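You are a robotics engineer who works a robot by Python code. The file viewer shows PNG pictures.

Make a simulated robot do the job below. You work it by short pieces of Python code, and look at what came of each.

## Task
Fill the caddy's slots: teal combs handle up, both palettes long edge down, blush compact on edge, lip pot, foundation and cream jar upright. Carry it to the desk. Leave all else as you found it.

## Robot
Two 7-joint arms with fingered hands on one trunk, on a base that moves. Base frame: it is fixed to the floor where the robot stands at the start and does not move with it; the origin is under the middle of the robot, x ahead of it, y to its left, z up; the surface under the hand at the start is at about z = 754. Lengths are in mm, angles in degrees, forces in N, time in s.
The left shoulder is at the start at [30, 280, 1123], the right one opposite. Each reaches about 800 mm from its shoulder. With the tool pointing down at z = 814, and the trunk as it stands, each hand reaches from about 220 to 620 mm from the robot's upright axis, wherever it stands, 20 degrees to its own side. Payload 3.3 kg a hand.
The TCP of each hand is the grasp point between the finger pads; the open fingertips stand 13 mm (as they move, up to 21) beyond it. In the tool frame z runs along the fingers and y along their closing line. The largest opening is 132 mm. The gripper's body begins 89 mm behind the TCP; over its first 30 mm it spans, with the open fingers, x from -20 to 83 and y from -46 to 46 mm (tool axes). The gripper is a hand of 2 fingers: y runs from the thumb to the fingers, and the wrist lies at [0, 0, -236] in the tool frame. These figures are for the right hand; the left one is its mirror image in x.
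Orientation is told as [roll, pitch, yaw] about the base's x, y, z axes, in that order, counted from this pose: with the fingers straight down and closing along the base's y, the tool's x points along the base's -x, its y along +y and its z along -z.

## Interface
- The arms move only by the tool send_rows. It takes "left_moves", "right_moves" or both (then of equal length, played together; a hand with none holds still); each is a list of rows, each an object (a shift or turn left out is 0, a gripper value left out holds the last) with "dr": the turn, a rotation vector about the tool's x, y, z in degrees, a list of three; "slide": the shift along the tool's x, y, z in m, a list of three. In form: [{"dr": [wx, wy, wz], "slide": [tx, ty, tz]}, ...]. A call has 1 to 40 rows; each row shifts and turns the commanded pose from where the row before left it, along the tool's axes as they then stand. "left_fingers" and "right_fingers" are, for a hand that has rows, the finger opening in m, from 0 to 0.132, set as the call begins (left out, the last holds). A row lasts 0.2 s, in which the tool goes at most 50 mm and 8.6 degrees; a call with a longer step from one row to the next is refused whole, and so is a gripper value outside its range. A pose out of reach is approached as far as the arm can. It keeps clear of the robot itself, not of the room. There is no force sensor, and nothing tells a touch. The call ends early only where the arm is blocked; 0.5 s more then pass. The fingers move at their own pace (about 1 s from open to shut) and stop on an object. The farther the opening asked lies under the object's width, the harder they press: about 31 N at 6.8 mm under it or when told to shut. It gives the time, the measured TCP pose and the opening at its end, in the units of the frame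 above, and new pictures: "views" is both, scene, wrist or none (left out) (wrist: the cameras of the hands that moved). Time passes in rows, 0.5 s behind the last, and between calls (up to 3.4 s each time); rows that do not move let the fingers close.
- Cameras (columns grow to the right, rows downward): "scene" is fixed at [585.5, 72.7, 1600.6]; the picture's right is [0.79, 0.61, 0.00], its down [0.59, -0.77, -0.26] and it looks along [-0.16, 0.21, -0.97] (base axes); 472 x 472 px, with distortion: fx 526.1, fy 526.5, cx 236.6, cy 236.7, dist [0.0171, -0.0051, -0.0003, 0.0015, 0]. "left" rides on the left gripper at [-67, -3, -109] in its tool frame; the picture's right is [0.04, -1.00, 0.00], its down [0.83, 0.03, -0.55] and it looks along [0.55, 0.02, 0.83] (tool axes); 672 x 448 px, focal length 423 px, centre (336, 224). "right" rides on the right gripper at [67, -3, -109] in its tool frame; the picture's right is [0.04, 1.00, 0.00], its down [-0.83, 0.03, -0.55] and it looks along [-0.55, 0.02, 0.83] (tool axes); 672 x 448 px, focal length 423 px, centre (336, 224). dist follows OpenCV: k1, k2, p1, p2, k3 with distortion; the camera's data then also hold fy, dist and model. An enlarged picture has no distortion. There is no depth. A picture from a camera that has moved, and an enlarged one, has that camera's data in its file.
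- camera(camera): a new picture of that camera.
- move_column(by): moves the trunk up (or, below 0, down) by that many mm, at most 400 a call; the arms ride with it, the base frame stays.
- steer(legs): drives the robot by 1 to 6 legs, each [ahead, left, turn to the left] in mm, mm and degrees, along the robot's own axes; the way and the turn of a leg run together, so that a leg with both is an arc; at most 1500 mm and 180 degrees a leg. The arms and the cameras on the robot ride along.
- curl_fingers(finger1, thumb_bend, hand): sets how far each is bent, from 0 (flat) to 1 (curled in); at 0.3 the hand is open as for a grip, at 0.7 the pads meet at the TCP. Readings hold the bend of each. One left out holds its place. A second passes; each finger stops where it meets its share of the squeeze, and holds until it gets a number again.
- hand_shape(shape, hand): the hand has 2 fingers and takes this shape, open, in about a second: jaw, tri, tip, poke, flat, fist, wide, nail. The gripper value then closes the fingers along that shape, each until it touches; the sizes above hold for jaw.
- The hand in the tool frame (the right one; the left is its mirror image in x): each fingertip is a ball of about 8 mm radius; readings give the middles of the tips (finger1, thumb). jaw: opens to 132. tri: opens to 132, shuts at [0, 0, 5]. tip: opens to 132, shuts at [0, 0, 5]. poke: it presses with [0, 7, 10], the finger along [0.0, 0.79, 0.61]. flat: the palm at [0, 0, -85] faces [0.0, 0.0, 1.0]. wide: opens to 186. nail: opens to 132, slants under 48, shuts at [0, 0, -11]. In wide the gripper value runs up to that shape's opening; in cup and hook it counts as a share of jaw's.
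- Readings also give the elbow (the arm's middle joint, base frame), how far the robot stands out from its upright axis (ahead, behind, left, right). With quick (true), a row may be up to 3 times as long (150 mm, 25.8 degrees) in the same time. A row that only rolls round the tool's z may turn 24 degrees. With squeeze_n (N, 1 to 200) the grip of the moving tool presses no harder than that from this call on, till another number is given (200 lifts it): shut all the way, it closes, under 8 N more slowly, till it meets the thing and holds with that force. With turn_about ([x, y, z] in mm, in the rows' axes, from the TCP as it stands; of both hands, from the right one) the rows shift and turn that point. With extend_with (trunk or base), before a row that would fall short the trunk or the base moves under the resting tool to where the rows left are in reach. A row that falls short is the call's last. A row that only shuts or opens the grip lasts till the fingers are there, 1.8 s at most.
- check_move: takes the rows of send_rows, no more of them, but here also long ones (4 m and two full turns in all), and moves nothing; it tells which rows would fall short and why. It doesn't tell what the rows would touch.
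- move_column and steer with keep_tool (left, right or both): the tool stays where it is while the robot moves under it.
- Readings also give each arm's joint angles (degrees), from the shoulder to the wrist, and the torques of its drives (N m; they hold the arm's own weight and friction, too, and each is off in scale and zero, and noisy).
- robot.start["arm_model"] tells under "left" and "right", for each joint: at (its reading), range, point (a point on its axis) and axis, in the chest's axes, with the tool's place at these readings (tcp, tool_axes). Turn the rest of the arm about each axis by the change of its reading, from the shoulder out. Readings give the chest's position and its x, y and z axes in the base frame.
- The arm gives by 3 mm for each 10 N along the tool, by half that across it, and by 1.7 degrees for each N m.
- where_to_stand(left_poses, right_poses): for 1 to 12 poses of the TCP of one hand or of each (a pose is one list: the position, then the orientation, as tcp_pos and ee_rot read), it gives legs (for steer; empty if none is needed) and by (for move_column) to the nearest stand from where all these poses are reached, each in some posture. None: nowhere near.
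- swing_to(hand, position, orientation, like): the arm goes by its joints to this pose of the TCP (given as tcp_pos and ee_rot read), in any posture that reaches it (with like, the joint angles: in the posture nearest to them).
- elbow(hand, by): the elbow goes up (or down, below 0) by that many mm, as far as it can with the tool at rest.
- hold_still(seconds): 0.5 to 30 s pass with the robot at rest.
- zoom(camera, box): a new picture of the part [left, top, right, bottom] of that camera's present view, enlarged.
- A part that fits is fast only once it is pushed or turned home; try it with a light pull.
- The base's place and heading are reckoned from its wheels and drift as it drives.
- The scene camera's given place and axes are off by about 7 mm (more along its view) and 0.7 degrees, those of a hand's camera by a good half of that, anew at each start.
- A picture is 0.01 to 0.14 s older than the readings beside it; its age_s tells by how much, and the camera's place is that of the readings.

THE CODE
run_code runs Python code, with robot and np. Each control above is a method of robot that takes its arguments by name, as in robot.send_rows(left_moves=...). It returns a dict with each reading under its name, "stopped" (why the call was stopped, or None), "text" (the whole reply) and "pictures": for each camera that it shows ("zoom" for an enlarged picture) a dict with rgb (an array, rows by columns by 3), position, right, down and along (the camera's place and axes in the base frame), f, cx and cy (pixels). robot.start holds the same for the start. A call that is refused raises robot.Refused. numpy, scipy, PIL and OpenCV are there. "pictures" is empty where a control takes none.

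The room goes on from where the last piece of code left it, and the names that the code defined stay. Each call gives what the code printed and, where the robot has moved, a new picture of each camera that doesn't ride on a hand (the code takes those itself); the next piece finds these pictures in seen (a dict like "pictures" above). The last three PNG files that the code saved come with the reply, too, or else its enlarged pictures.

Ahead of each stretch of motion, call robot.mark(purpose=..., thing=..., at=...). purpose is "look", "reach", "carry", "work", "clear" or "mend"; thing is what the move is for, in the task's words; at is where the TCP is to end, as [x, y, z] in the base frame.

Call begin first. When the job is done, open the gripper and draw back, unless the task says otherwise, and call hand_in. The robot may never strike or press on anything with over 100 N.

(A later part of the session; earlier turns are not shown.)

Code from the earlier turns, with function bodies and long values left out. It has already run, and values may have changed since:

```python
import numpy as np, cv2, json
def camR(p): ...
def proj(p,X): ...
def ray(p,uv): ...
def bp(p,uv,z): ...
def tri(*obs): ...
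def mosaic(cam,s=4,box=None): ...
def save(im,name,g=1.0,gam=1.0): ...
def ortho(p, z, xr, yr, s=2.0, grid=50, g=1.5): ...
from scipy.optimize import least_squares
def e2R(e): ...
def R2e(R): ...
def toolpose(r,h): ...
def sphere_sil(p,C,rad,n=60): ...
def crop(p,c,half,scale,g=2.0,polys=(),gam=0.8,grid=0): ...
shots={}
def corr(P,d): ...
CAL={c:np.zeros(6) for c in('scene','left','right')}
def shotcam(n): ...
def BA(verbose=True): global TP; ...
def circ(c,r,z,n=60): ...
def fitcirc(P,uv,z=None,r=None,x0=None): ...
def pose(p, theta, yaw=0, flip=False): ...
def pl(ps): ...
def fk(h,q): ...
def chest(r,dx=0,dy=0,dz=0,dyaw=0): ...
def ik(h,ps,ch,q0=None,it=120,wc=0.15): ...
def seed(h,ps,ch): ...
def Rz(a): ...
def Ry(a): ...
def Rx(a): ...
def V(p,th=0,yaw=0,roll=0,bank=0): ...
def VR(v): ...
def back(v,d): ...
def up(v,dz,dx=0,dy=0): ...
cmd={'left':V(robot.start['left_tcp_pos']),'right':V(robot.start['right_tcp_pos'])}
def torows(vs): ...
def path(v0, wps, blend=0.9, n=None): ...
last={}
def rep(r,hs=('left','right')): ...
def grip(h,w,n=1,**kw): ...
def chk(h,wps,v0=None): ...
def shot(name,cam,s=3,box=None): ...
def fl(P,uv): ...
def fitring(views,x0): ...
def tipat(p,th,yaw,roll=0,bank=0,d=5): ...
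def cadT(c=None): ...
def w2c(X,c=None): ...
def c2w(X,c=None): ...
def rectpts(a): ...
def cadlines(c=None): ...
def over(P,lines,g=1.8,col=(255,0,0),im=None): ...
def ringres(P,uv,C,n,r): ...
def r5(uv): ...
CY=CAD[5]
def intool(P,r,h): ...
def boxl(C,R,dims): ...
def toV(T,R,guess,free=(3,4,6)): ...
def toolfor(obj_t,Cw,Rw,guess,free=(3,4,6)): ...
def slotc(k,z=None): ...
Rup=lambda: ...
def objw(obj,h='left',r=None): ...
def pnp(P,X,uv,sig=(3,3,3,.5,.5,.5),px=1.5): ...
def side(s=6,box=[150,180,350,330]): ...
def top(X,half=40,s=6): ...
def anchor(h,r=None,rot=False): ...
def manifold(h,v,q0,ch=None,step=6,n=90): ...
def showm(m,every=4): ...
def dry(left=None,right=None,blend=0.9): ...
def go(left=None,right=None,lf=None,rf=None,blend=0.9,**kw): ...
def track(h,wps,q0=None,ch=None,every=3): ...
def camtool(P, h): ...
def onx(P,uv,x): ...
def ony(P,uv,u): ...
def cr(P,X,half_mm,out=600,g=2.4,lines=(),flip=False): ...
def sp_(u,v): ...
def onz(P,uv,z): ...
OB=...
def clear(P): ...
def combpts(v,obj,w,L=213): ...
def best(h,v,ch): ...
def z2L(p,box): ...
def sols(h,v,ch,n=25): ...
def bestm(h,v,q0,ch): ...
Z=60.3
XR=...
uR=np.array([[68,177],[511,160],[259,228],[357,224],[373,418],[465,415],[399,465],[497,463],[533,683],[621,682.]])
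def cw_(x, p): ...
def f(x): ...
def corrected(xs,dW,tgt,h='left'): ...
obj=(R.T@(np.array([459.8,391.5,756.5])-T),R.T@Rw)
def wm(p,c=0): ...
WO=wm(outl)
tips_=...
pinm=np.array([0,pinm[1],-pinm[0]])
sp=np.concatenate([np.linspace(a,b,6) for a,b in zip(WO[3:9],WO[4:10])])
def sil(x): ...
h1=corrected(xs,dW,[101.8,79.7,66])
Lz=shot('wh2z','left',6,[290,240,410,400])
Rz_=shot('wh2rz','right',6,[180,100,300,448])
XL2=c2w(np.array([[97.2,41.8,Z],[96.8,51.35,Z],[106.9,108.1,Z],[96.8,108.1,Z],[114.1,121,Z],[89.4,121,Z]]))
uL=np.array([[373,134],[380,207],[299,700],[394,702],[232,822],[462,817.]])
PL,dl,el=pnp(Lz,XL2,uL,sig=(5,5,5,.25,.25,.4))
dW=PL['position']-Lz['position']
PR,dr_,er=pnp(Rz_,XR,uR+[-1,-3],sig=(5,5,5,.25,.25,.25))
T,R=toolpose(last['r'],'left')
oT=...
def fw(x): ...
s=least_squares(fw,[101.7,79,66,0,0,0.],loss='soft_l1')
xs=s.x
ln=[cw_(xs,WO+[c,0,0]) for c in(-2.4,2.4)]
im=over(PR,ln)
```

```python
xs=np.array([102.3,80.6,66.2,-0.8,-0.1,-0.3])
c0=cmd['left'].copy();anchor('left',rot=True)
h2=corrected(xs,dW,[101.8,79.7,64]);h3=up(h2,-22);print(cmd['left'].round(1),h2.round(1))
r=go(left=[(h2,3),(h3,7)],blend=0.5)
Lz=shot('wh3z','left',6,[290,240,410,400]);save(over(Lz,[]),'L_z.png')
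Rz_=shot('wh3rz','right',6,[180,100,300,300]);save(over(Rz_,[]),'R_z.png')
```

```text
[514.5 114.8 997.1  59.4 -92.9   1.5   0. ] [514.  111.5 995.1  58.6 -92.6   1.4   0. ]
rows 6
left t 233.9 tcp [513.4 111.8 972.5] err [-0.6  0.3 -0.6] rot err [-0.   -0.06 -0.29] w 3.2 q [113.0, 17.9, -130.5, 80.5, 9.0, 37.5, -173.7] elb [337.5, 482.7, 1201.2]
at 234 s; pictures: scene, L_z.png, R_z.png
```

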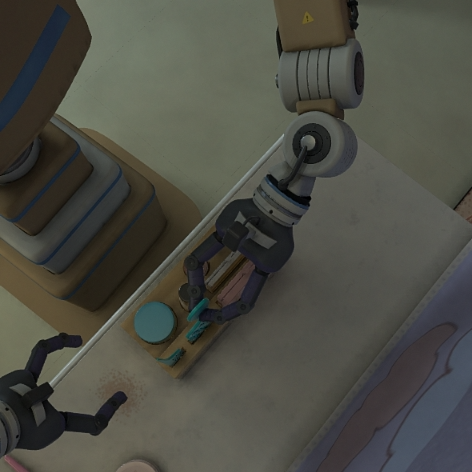

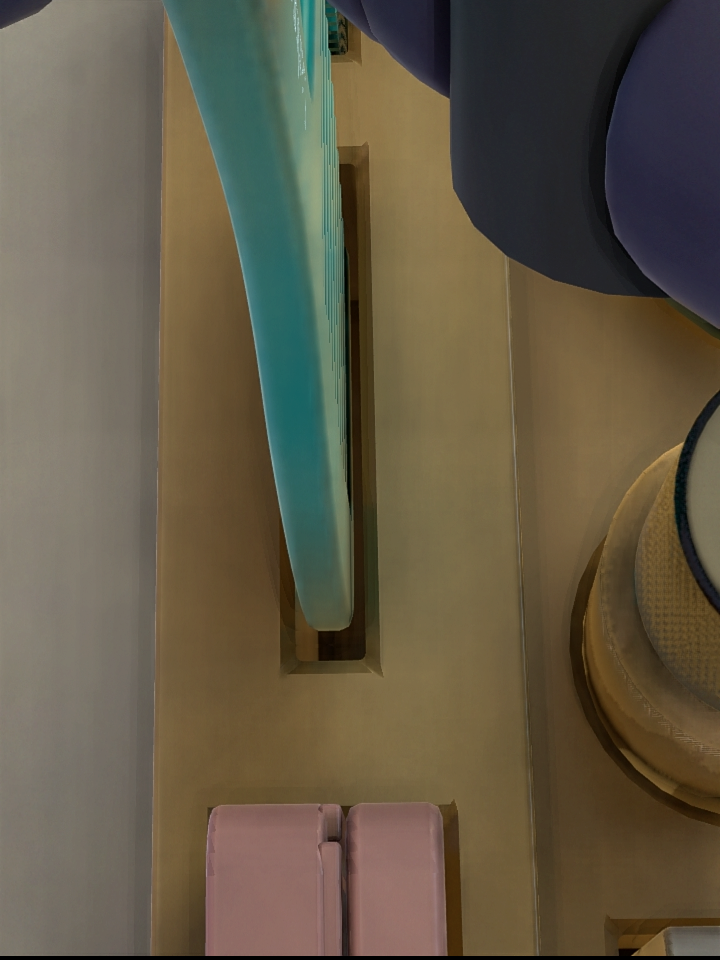

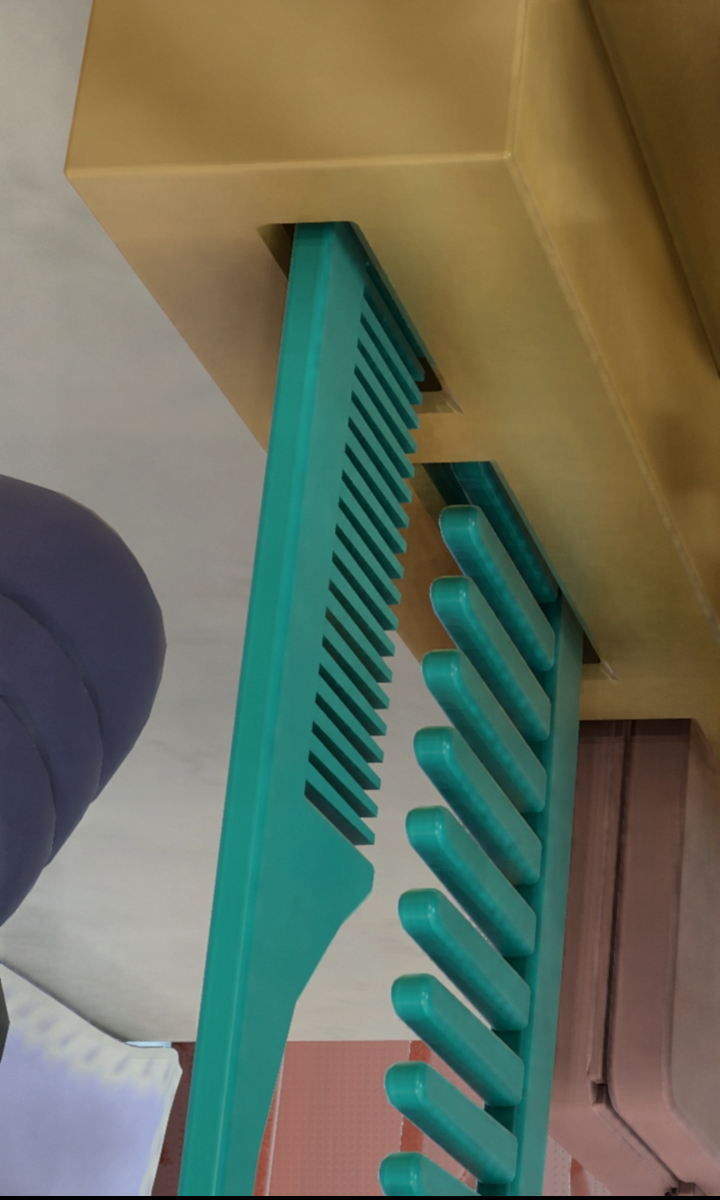

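```python
h4=up(h3,-34.5)
r=go(left=[(h4,9)],blend=0.6)
Lz=shot('wh4z','left',6,[290,240,410,400]);save(over(Lz,[]),'L_z.png')
Rr=shot('wh4r','right',2);save(over(Rr,[])[::-1,::-1],'R_now.png')
```

```text
rows 6
left t 235.7 tcp [513.7 110.5 938.4] err [-0.3 -1.  -0.2] rot err [-0.   -0.06 -0.39] w 3.2 q [110.0, 15.8, -135.4, 79.0, 14.8, 35.5, -173.8] elb [343.9, 476.9, 1188.1]
at 236 s; pictures: scene, L_z.png, R_now.png
```

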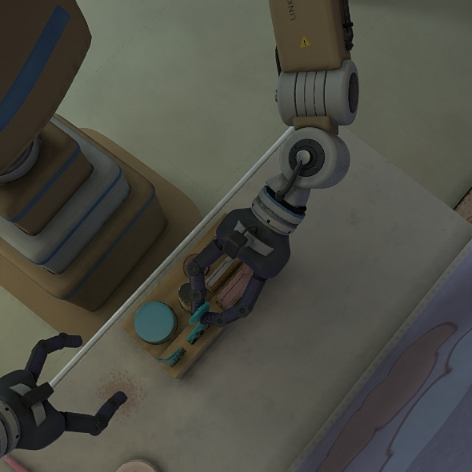

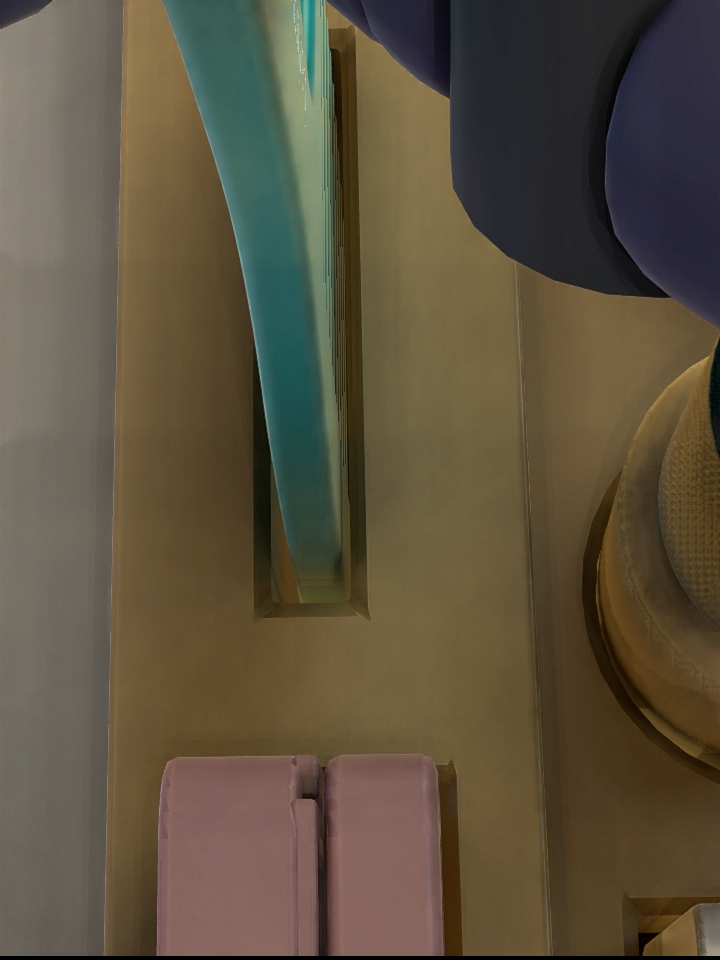

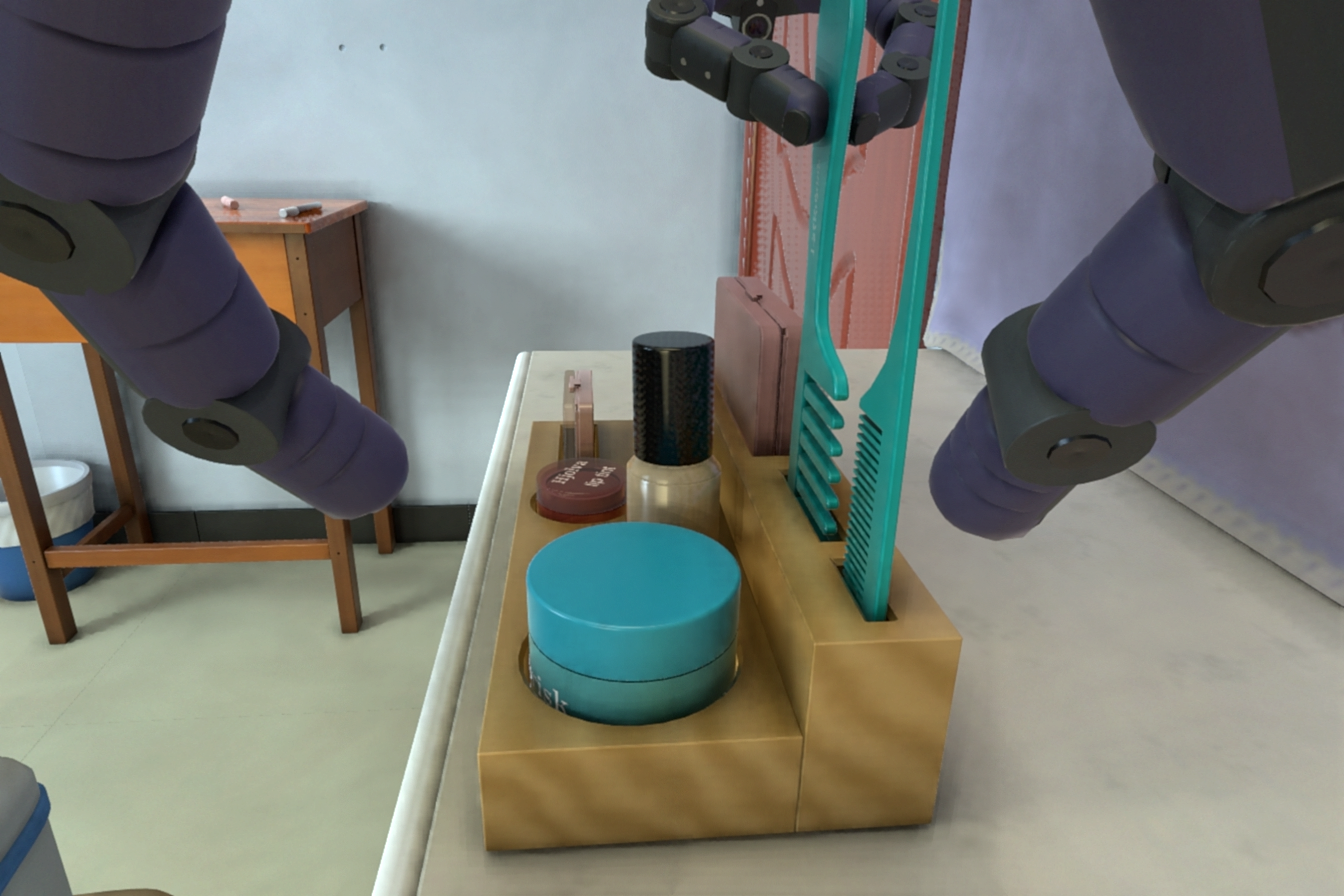

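```python
D=shot('desk1','right',4,[440,100,672,370]);save(over(D,[])[::-1,::-1],'desk.png');print(D['rgb'].shape,D['position'])
print([(k,s_['cam'],s_['P']['position'].round(0).tolist(),s_['P']['along'].round(2).tolist()) for k,s_ in shots.items() if s_['P']['along'][1]>0.3])
import glob;print(sorted(glob.glob('*.png')))
```

```text
(1080, 928, 3) [ 420.48346347 -143.9151705   934.47452834]
[('R3', 'right', [338.0, 17.0, 904.0], [0.83, 0.33, -0.45]), ('R4', 'right', [342.0, 19.0, 871.0], [0.83, 0.33, -0.45]), ('R5', 'right', [420.0, -284.0, 939.0], [0.18, 0.91, -0.36]), ('R6', 'right', [420.0, -284.0, 941.0], [0.18, 0.91, -0.36]), ('R7', 'right', [419.0, -284.0, 941.0], [0.18, 0.91, -0.36]), ('R8', 'right', [458.0, -286.0, 941.0], [0.18, 0.91, -0.36]), ('R9', 'right', [419.0, -285.0, 939.0], [0.18, 0.91, -0.36]), ('r_after', 'right', [420.0, -146.0, 939.0], [0.17, 0.91, -0.37]), ('th1r', 'right', [421.0, -147.0, 940.0], [0.17, 0.92, -0.36]), ('th1rz', 'right', [421.0, -147.0, 940.0], [0.17, 0.92, -0.36]), ('th2rz', 'right', [421.0, -147.0, 940.0], [0.17, 0.92, -0.36]), ('th3rz', 'right', [421.0, -148.0, 940.0], [0.17, 0.92, -0.36]), ('th4r', 'right', [421.0, -147.0, 940.0], [0.17, 0.92, -0.36]), ('wc0r', 'right', [421.0, -147.0, 939.0], [0.17, 0.92, -0.36]), ('wc1r', 'right', [420.0, -148.0, 939.0], [0.17, 0.92, -0.36]), ('wh1r', 'right', [420.0, -148.0, 939.0], [0.17, 0.92, -0.36]), ('wh1rz', 'right', [420.0, -148.0, 939.0], [0.17, 0.92, -0.36]), ('wh2rz', 'right', [419.0, -147.0, 939.0], [0.17, 0.92, -0.36]), ('wh3rz', 'right', [419.0, -147.0, 939.0], [0.17, 0.92, -0.36]), ('wh4r', 'right', [419.0, -147.0, 939.0], [0.17, 0.92, -0.36]), ('desk1', 'right', [419.0, -147.0, 939.0], [0.17, 0.92, -0.36])]
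['L0.png', 'L_e.png', 'L_now.png', 'L_z.png', 'R0.png', 'R_now.png', 'R_z.png', 'S0.png', 'S_now.png', 'desk.png', 'left0.png', 'o.png', 'ortho.png', 'right0.png', 'scene0.png', 'side.png', 'z1.png', 'z2.png', 'z3.png']
at 236 s; pictures: desk.png
```

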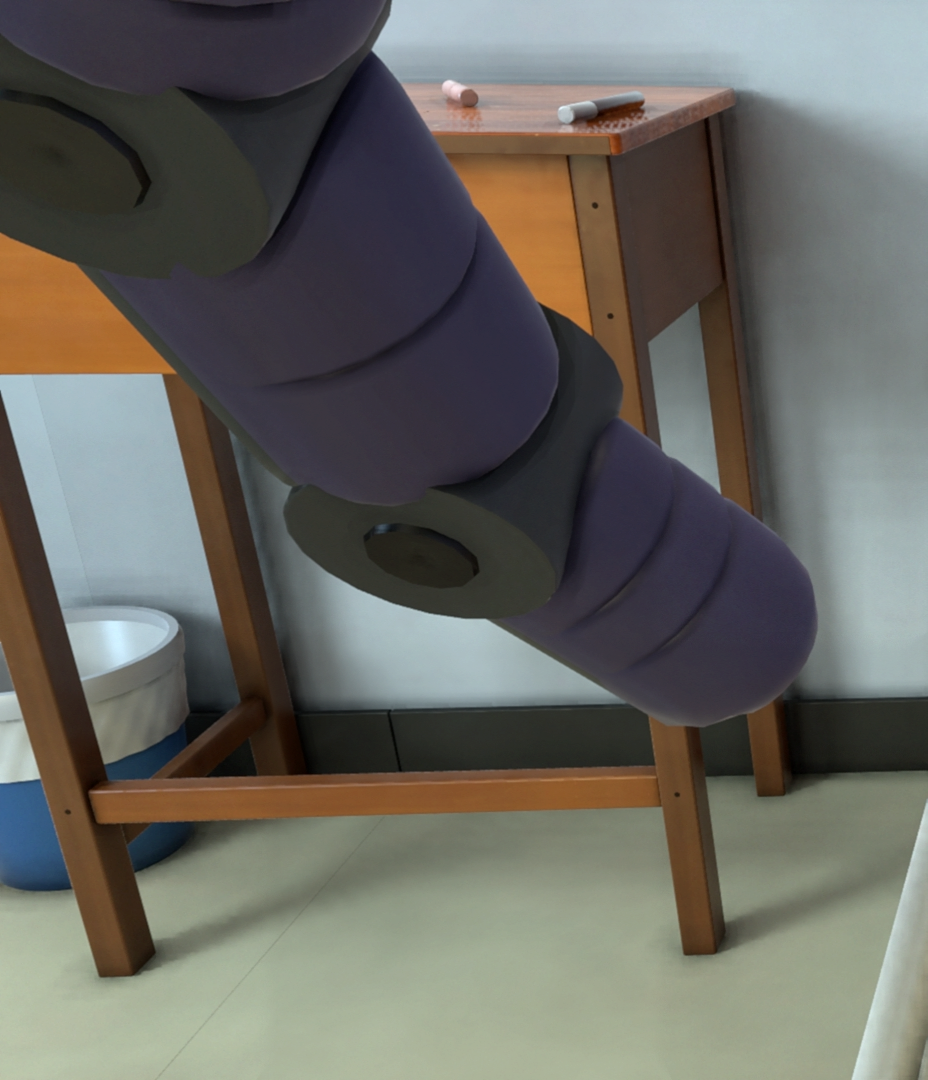

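```python
H_,W_=D['rgb'].shape[:2]
flip=lambda p:np.array([W_-1,H_-1])-np.array(p,float)
feet=onz(D,flip([[683,954],[716,953],[99,976],[133,975],[757,796],[784,795],[790,773],[927,771]]),0);print(feet.round(0))
# leg top: front right leg, its front right edge
for nm,uv,yy in[('legtop',(608,156),feet[1,1]),('corner FR',(618,134),feet[1,1]-20),('corner BR',(735,89),feet[5,1]+55)]:
    d=ray(D,flip([uv]))[0];print(nm,(D['position']+d*(yy-D['position'][1])/d[1]).round(0))
R5=shotcam('R9');im=over(R5,[])[::-1,::-1];print(im.shape);save(cv2.resize(im,(1344,896),interpolation=cv2.INTER_AREA),'R9.png')
```

```text
[[  68. 1314.    0.]
 [  98. 1311.    0.]
 [-451. 1354.    0.]
 [-422. 1351.    0.]
 [  94. 1624.    0.]
 [ 124. 1622.    0.]
 [ 124. 1675.    0.]
 [ 279. 1659.    0.]]
legtop [  97. 1311.  744.]
corner FR [ 111. 1291.  764.]
corner BR [ 142. 1677.  761.]
(1344, 2016, 3)
at 236 s; pictures: R9.png
```

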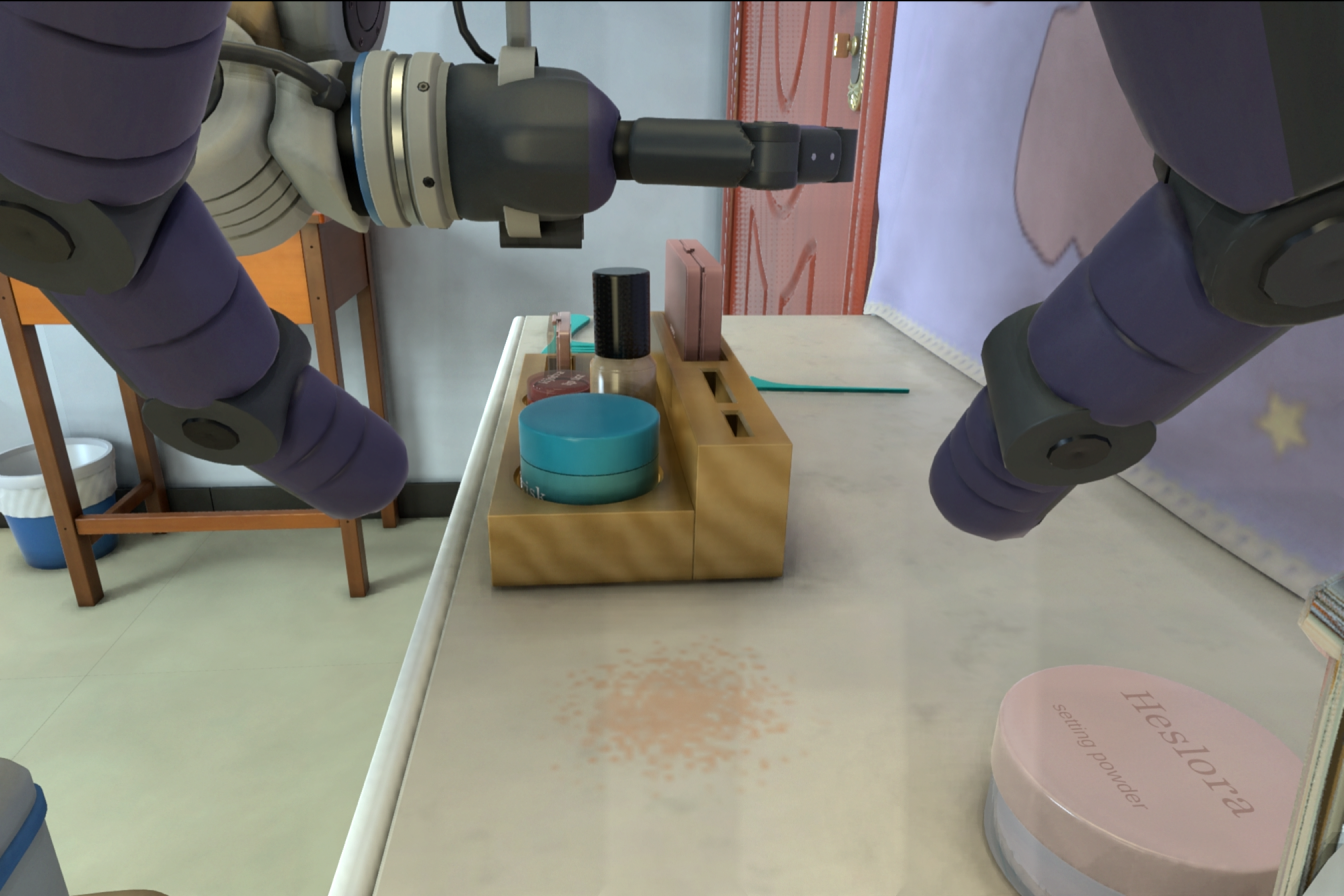

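```python
S=corr(mosaic('scene',2,None),CAL['scene'])
def ofloor(P,z=0):
    xr,yr=(-900,700),(-600,1500);s_=0.5
    im=ortho(P,z,xr,yr,s=s_,grid=200,g=1.6)
    return im
save(ofloor(S),'ortho.png')
ch=chest(last['r']);print(ch[0])
TH=45
def gp(h,u_in=10,z0=14.5,th=TH):
    if h=='left': return tipat(c2w(np.array([59.7,243.6-u_in,z0])),th,CY-90,-180)
    return tipat(c2w(np.array([59.7,u_in,z0])),th,CY+90,0)
print(gp('left'),gp('right'))
for h in('left','right'):
    for dx,dz in[(0,0),(0,70),(70,70),(70,10),(110,10)]:
        v=up(gp(h),dz,dx);print(h,dx,dz);a=sols(h,v,ch,10)
```

```text
[  53.8  135.3 1122.8]
[ 484.37535825  255.69228963  772.72355897   45.          -94.4985593
 -180.            0.        ] [466.2828972   25.73184873 772.72355897  45.          85.5014407
   0.           0.        ]
left 0 0
   [ 73.  33. -83.  72. -57.  24. -56.] [ 314.  551. 1040.] margin 27.0
   [  94.   31. -129.   79.  -14.   35.  -29.] [ 330.  545. 1111.] margin 18.0
   [ 96.  -6. 147.  62.  80.   6.  31.] [ 361.  400. 1115.] margin 0.0
left 0 70
   [ 77.  36. -74.  78. -67.  22. -51.] [ 314.  562. 1063.] margin 17.0
   [108.  -8. 147.  72.  83.  10.  30.] [ 356.  391. 1175.] margin 0.0
left 70 70
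   [  99.   23. -127.   60.  -19.   52.  -26.] [ 346.  506. 1135.] margin 20.0
   [ 88.  16. -92.  36. -69.  43. -69.] [ 355.  468. 1098.] margin 15.0
left 70 10
   [  83.   15. -104.   35.  -53.   50.  -62.] [ 353.  461. 1069.] margin 31.0
   [  91.   19. -133.   52.   -6.   53.  -22.] [ 350.  490. 1095.] margin 14.0
left 110 10
right 0 0
   [101. -12. 147.  83.  77.  -4.  25.] [ 358.  -98. 1141.] margin 0.0
   [ 56.  36. -56.  86. -66.   3. -50.] [ 279. -297.  983.] margin 18.0
   [  88.   39. -115.   93.  -23.   18.  -27.] [ 311. -309. 1089.] margin 32.0
right 0 70
   [113. -14. 147.  92.  80.   1.  25.] [ 347.  -91. 1200.] margin 0.0
   [ 83.  44. -88.  98. -47.  15. -29.] [ 297. -327. 1082.] margin 37.0
   [ 68.  40. -62.  95. -66.   8. -36.] [ 292. -315. 1032.] margin 18.0
right 70 70
   [105.  -8. 147.  62.  80.   5.  45.] [ 359. -123. 1160.] margin 0.0
right 70 10
   [  86.   30. -109.   70.  -31.   31.  -33.] [ 334. -267. 1082.] margin 38.0
   [ 69.  26. -66.  58. -66.  14. -60.] [ 325. -250. 1022.] margin 18.0
   [ 94.  -7. 142.  50.  79.  -1.  48.] [ 361. -127. 1104.] margin 5.0
   [  57.  -23.   72.   58.  -67. -114. -143.] [302. -59. 966.] margin 0.0
right 110 10
   [ 82.  19. -98.  44. -47.  38. -49.] [ 349. -213. 1065.] margin 37.0
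   [  57.  -19.   37.   52.   28. -101.  147.] [310. -69. 975.] margin 4.0
at 236 s; pictures: ortho.png
```

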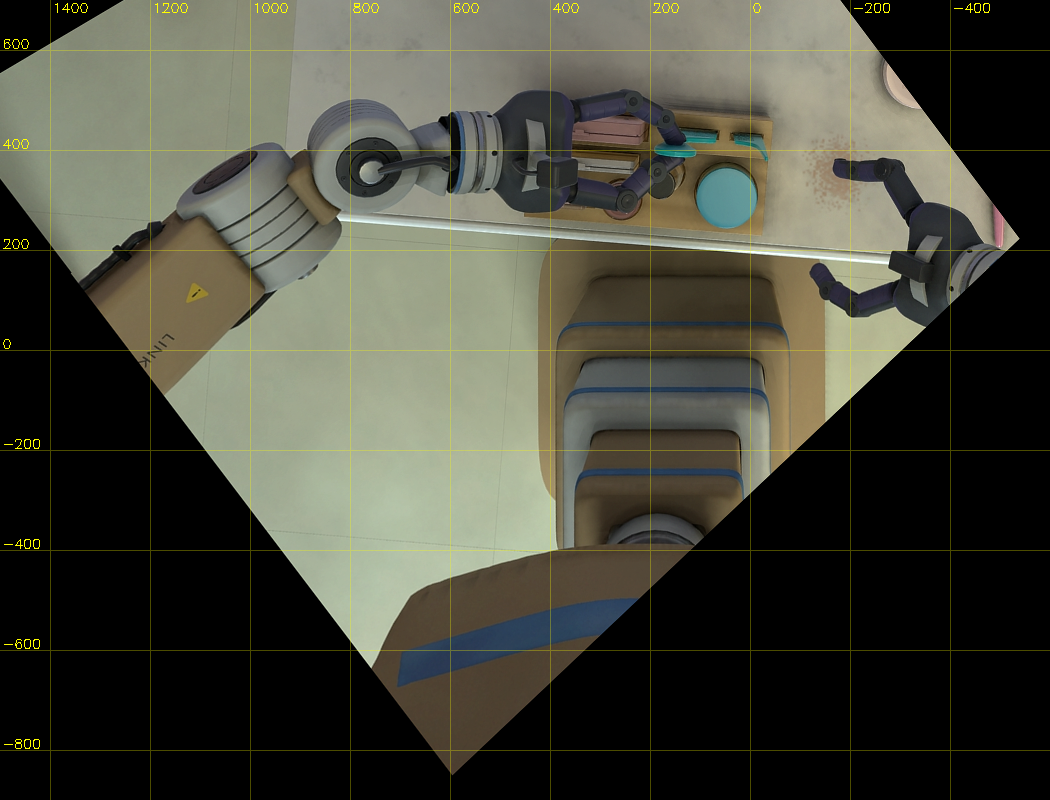

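```python
off=np.array([0.5,3.0,0.8])
GL=up(gp('left'),off[2],off[0],off[1]);GR=up(gp('right'),off[2]+0.5,off[0],off[1])
pL=back(GL,48);pR=back(GR,48)
lw=[(back(cmd['left'],2),2),(back(cmd['left'],40),25),V((505,215,975),54,-88,-45),V((490,300,925),47,-92,-130),V((488,305,860),45,CY-90,-178),pL]
rw=[pR]
print(dry(left=lw,right=rw),dry(left=lw+[GL],right=rw+[GR]))
q=track('left',lw+[GL],every=3)
```

```text
True True
0 [514. 111. 939.  59. -93.   1.   0.] [ 110.   15. -137.   78.   17.   36. -172.] 0.0 [ 348.  472. 1188.]
3 [515. 135. 953.  59. -93.   1.   0.] [ 113.   19. -138.   80.   18.   38. -172.] 0.0 [ 342.  489. 1199.]
6 [511. 173. 966.  57. -91. -17.   0.] [ 117.   25. -137.   86.   11.   39. -158.] 0.0 [ 326.  521. 1214.]
9 [506. 206. 973.  55. -89. -39.   0.] [ 120.   32. -135.   91.    2.   39. -140.] 0.0 [ 309.  550. 1223.]
12 [502. 232. 965.  53. -89. -62.   0.] [ 119.   36. -132.   92.   -6.   40. -122.] 0.0 [ 300.  567. 1217.]
15 [498. 256. 951.  51. -90. -86.   0.] [ 118.   39. -129.   92.  -13.   42. -105.] 0.0 [ 295.  579. 1208.]
18 [ 494.  279.  937.   49.  -91. -109.    0.] [ 116.   41. -127.   91.  -20.   43.  -88.] 0.0 [ 291.  589. 1199.]
21 [ 490.  300.  920.   47.  -92. -133.    0.] [ 113.   43. -124.   90.  -27.   44.  -72.] 0.0 [ 289.  596. 1189.]
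24 [ 489.  303.  888.   46.  -93. -157.    0.] [ 107.   43. -120.   87.  -31.   43.  -54.] 0.0 [ 296.  594. 1167.]
27 [ 488.  301.  842.   45.  -94. -178.    0.] [  99.   41. -117.   83.  -33.   40.  -39.] 0.0 [ 306.  586. 1137.]
30 [ 485.  259.  774.   45.  -94. -180.    0.] [  89.   34. -116.   78.  -28.   34.  -38.] 0.0 [ 324.  554. 1092.]
at 236 s; pictures: scene
```

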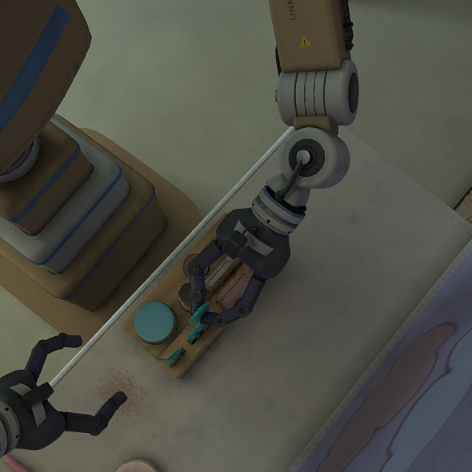

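```python
OB['widec']=(95,112,52,112,222);OB['low']=(0,82,0,244,32.2);OB['blush']=(14,33,172,238,75)
def handpts(v,h):
    sx=-1 if h=='left' else 1
    f=[np.linspace(a,b,5) for s_ in(1,-1) for a,b in[((0,s_*74,5),(0,s_*69.6,-17)),((0,s_*69.6,-17),(0,s_*59,-51)),((0,s_*59,-51),(0,s_*30,-88))]]
    p=np.concatenate(f+[np.array([[sx*72,0,-105],[-sx*35,0,-100],[0,36,-95],[0,-36,-95]])]);return v[:3]+p@VR(v).T
for h,w in(('left',lw),('right',rw)):
    PP=path(cmd[h],w);print(h,[clear(handpts(v,h))[1]-10 for v in PP],min(handpts(v,h)[:,2].min() for v in PP)-754.7-10)
robot.mark(purpose='reach',thing='caddy',at=list(GL[:3]))
r=go(left=lw,right=rw,lf=132,rf=132)
L=shot('cg0l','left',2);Rr=shot('cg0r','right',2)
save(over(L,cadlines())[::-1,::-1],'L_now.png');save(over(Rr,cadlines())[::-1,::-1],'R_now.png')
```

```text
left [43, 43, 46, 51, 54, 59, 66, 67, 69, 65, 57, 47, 40, 38, 39, 45, 53, 64, 72, 76, 79, 79, 70, 56, 44, 36, 35, 36, 22, 20] 39.22915056431407
right [56, 51, 39, 18, 15] 39.72915056431407
rows 29
left t 244.0 tcp [490.3 290.2 806. ] err [ 2.8 -2.3 -1.5] rot err [-0.21 -0.05 -0.13] w 131.2 q [92.4, 38.6, -113.9, 79.9, -33.1, 37.4, -40.2] elb [307.6, 578.4, 1110.9]
right t 244.0 tcp [463.8  -7.8 806.9] err [-0.3 -2.7 -1.1] rot err [-0.1   0.01 -0.  ] w 131.0 q [95.4, 45.6, -118.5, 98.4, -24.0, 21.3, -26.7] elb [291.3, -333.5, 1121.9]
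at 244 s; pictures: scene, L_now.png, R_now.png
```

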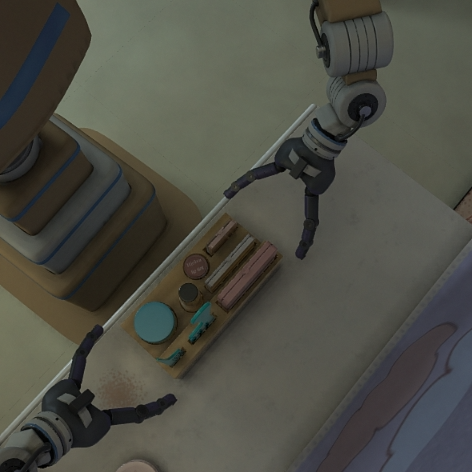

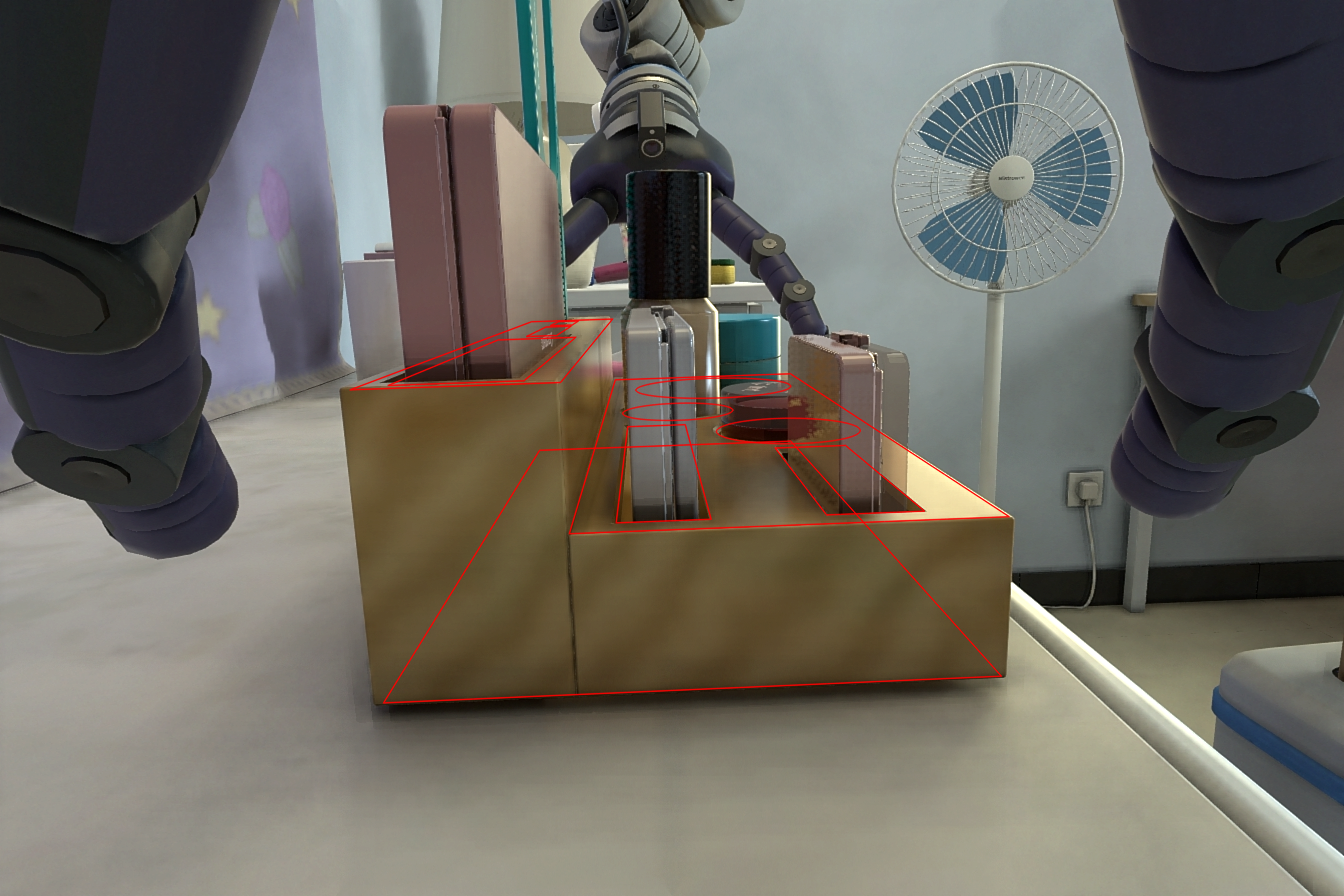

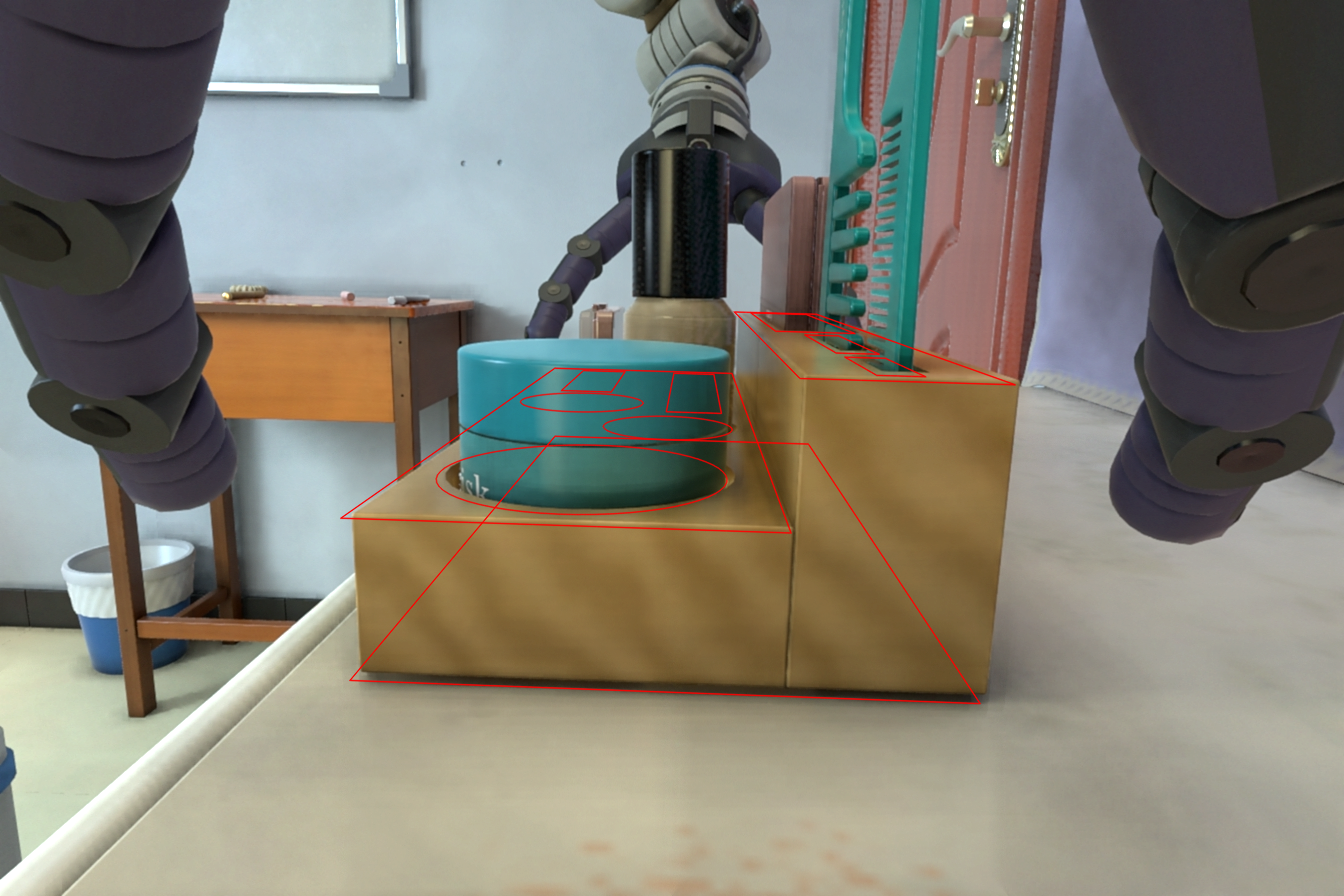

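```python
D2=shot('desk2','right',6,[420,260,620,330]);save(over(D2,[])[::-1,::-1],'desk.png')
O=shot('oth','left',4,[0,100,200,340]);save(over(O,[])[::-1,::-1],'o.png')
print([(k,s_['cam'],s_['P']['position'].round(0).tolist(),s_['P']['along'].round(2).tolist()) for k,s_ in shots.items() if s_['P']['along'][1]<-0.3 or s_['P']['along'][0]<-0.2])
print(onz(L,np.array([[1343-1135,895-612.]]),0))
```

```text
[('L0', 'left', [389.0, 252.0, 1049.0], [-0.55, 0.02, -0.83]), ('L8', 'left', [453.0, 311.0, 927.0], [-0.08, -0.69, -0.72]), ('L9', 'left', [455.0, 313.0, 913.0], [-0.08, -0.69, -0.72]), ('L28', 'left', [530.0, 461.0, 883.0], [0.01, -0.55, -0.83]), ('L29', 'left', [530.0, 463.0, 862.0], [0.01, -0.55, -0.83]), ('L30', 'left', [531.0, 463.0, 862.0], [0.01, -0.55, -0.83]), ('L31', 'left', [531.0, 464.0, 902.0], [0.01, -0.55, -0.83]), ('L34', 'left', [638.0, 272.0, 875.0], [-0.54, 0.13, -0.83]), ('edge1', 'left', [550.0, 537.0, 923.0], [-0.02, -0.56, -0.83]), ('edge2', 'left', [548.0, 676.0, 922.0], [-0.02, -0.56, -0.83]), ('edge3', 'left', [454.0, 694.0, 762.0], [0.41, -0.91, -0.02]), ('edge3z', 'left', [454.0, 694.0, 762.0], [0.41, -0.91, -0.02]), ('edge4z', 'left', [493.0, 668.0, 761.0], [0.41, -0.91, -0.02]), ('edge5z', 'left', [493.0, 667.0, 759.0], [0.41, -0.91, -0.02]), ('th1', 'left', [516.0, 100.0, 1082.0], [-0.01, -0.41, -0.91]), ('th1z', 'left', [516.0, 100.0, 1082.0], [-0.01, -0.41, -0.91]), ('th2z', 'left', [504.0, 101.0, 1057.0], [0.04, -0.43, -0.9]), ('th3z', 'left', [504.0, 102.0, 1033.0], [0.04, -0.43, -0.9]), ('th4z', 'left', [503.0, 104.0, 1000.0], [0.04, -0.43, -0.9]), ('wc4', 'left', [379.0, 718.0, 759.0], [0.31, -0.95, -0.02]), ('wc5z', 'left', [424.0, 685.0, 759.0], [0.32, -0.95, -0.02]), ('wc6z', 'left', [424.0, 686.0, 759.0], [0.32, -0.95, -0.02]),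 ('wh1', 'left', [519.0, 176.0, 1171.0], [-0.01, -0.44, -0.9]), ('wh1z', 'left', [519.0, 176.0, 1171.0], [-0.01, -0.44, -0.9]), ('wh2z', 'left', [511.0, 174.0, 1111.0], [0.01, -0.44, -0.9]), ('wh3z', 'left', [513.0, 170.0, 1086.0], [0.02, -0.43, -0.9]), ('wh4z', 'left', [512.0, 170.0, 1052.0], [0.02, -0.43, -0.9]), ('cg0l', 'left', [503.0, 417.0, 835.0], [-0.1, -0.98, -0.19]), ('oth', 'left', [503.0, 417.0, 835.0], [-0.1, -0.98, -0.19])]
[[ -804.1989723  -1396.56133548     0.        ]]
at 244 s; pictures: desk.png, o.png
```

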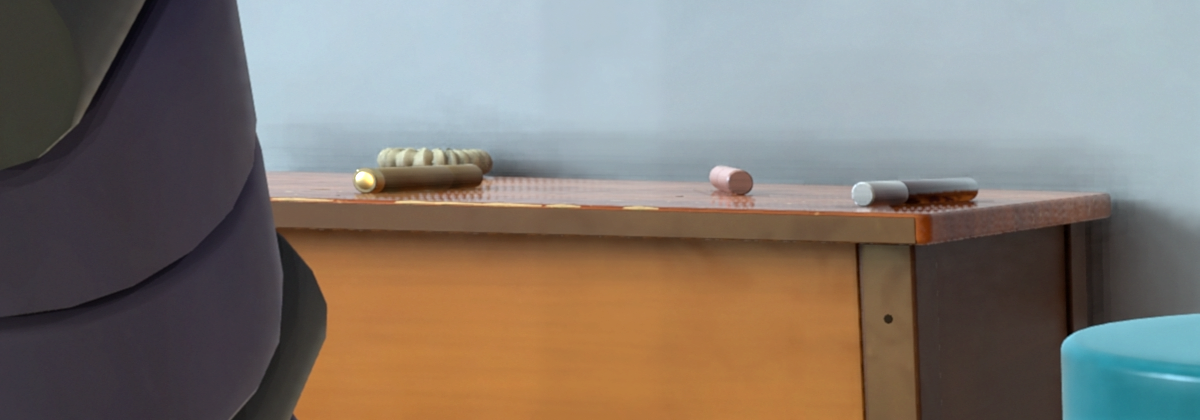

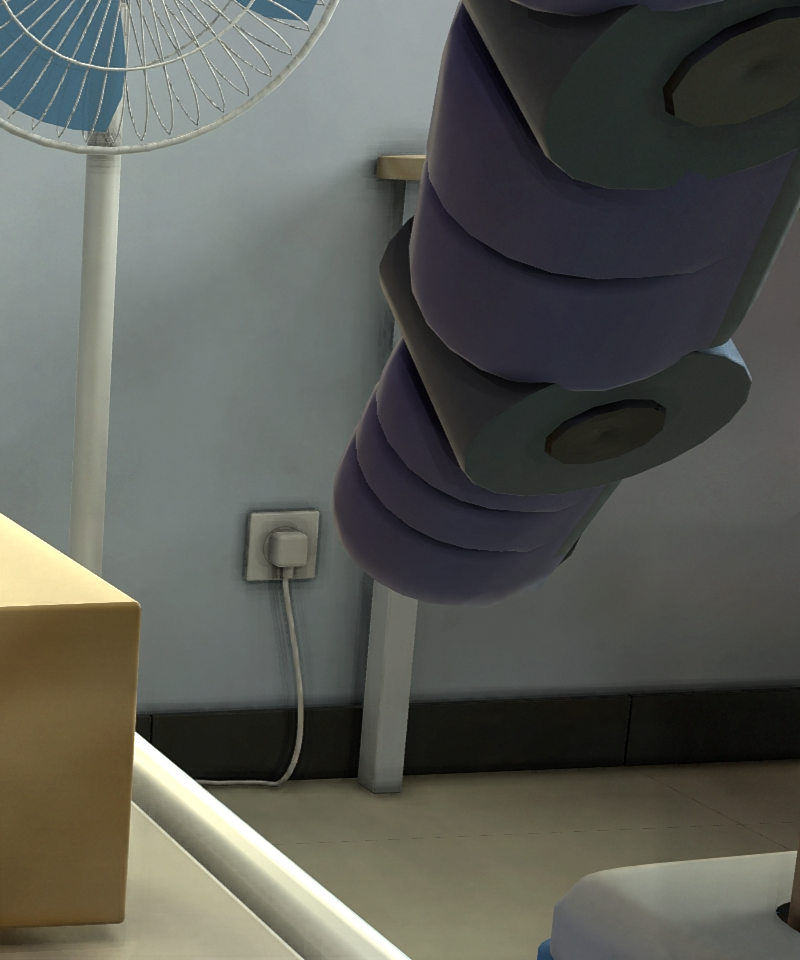

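```python
ims=[]
for k in('L0','L8'):
    P=shotcam(k);im=over(P,[],g=2.0)[::-1,::-1];ims.append(cv2.resize(im,(1008,672),interpolation=cv2.INTER_AREA))
save(np.vstack(ims),'o.png')
d=ray(O,np.array([[799-378,959-157.],[799-378,959-178.]]));print([(O['position']+x*(-1420-O['position'][1])/x[1]).round(0) for x in d])
```

```text
[array([ -752., -1420.,   763.]), array([ -754., -1420.,   740.])]
at 244 s; pictures: o.png
```

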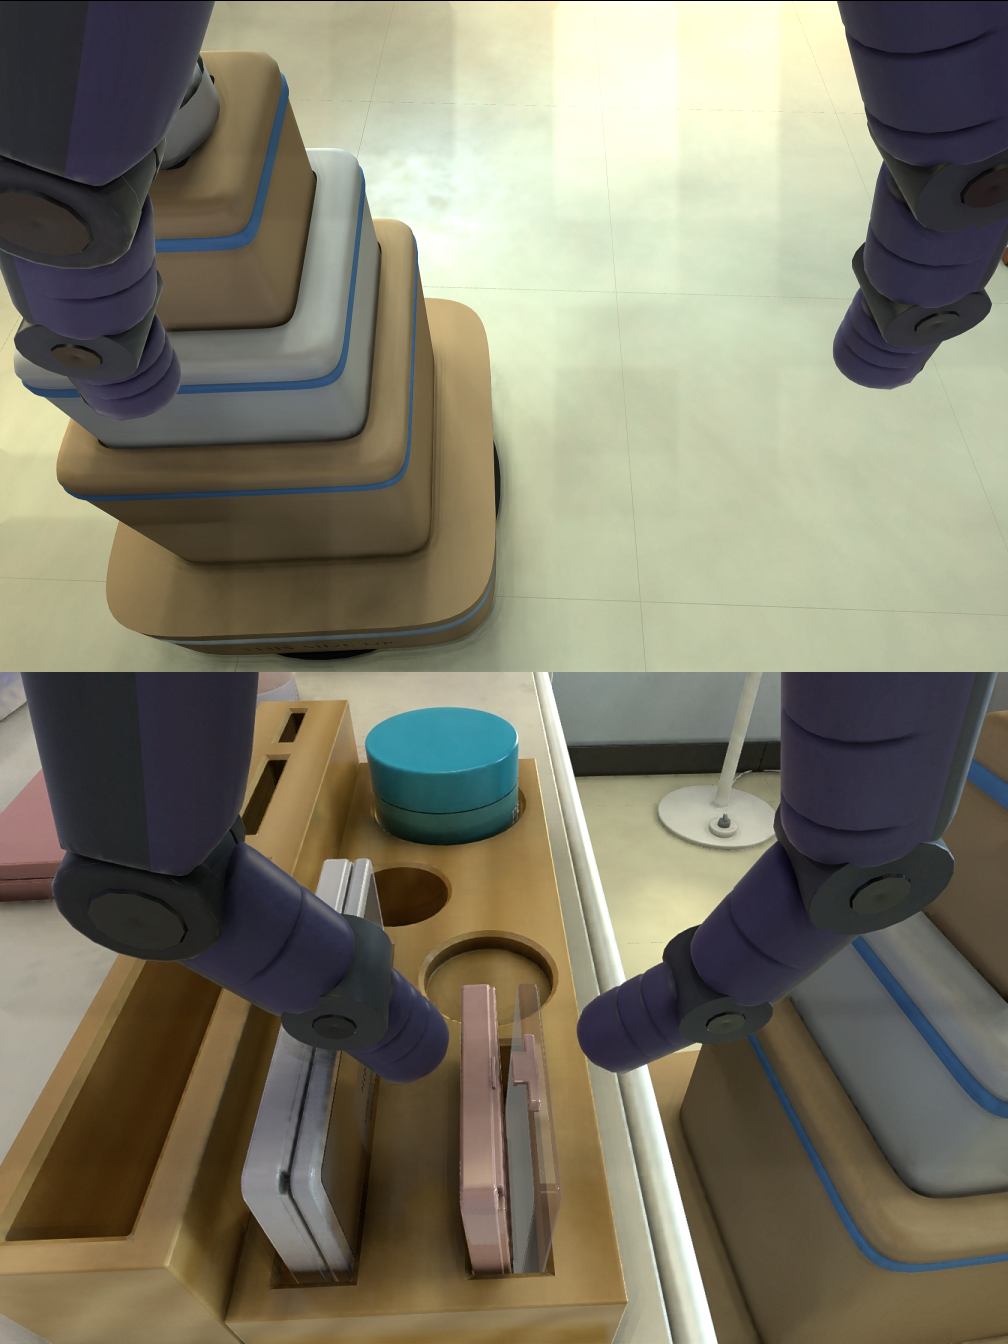

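```python
lk=V((480,335,855),48,-124,-180)
PP=path(cmd['left'],[lk]);print([clear(handpts(v,'left'))[1]-10 for v in PP])
robot.mark(purpose='look',thing='desk',at=list(lk[:3]))
r=go(left=[lk])
L=shot('lk','left',2);save(over(L,[])[::-1,::-1],'L_now.png')
```

```text
[20, 20, 20, 22, 29, 30, 30]
rows 6
left t 246.2 tcp [479.6 334.  855.2] err [-0.4 -1.   0.2] rot err [-0.35 -0.16  0.07] w 131.2 q [101.5, 20.2, -139.7, 51.2, -32.1, 81.4, -64.7] elb [347.7, 498.1, 1148.1]
at 246 s; pictures: scene, L_now.png
```

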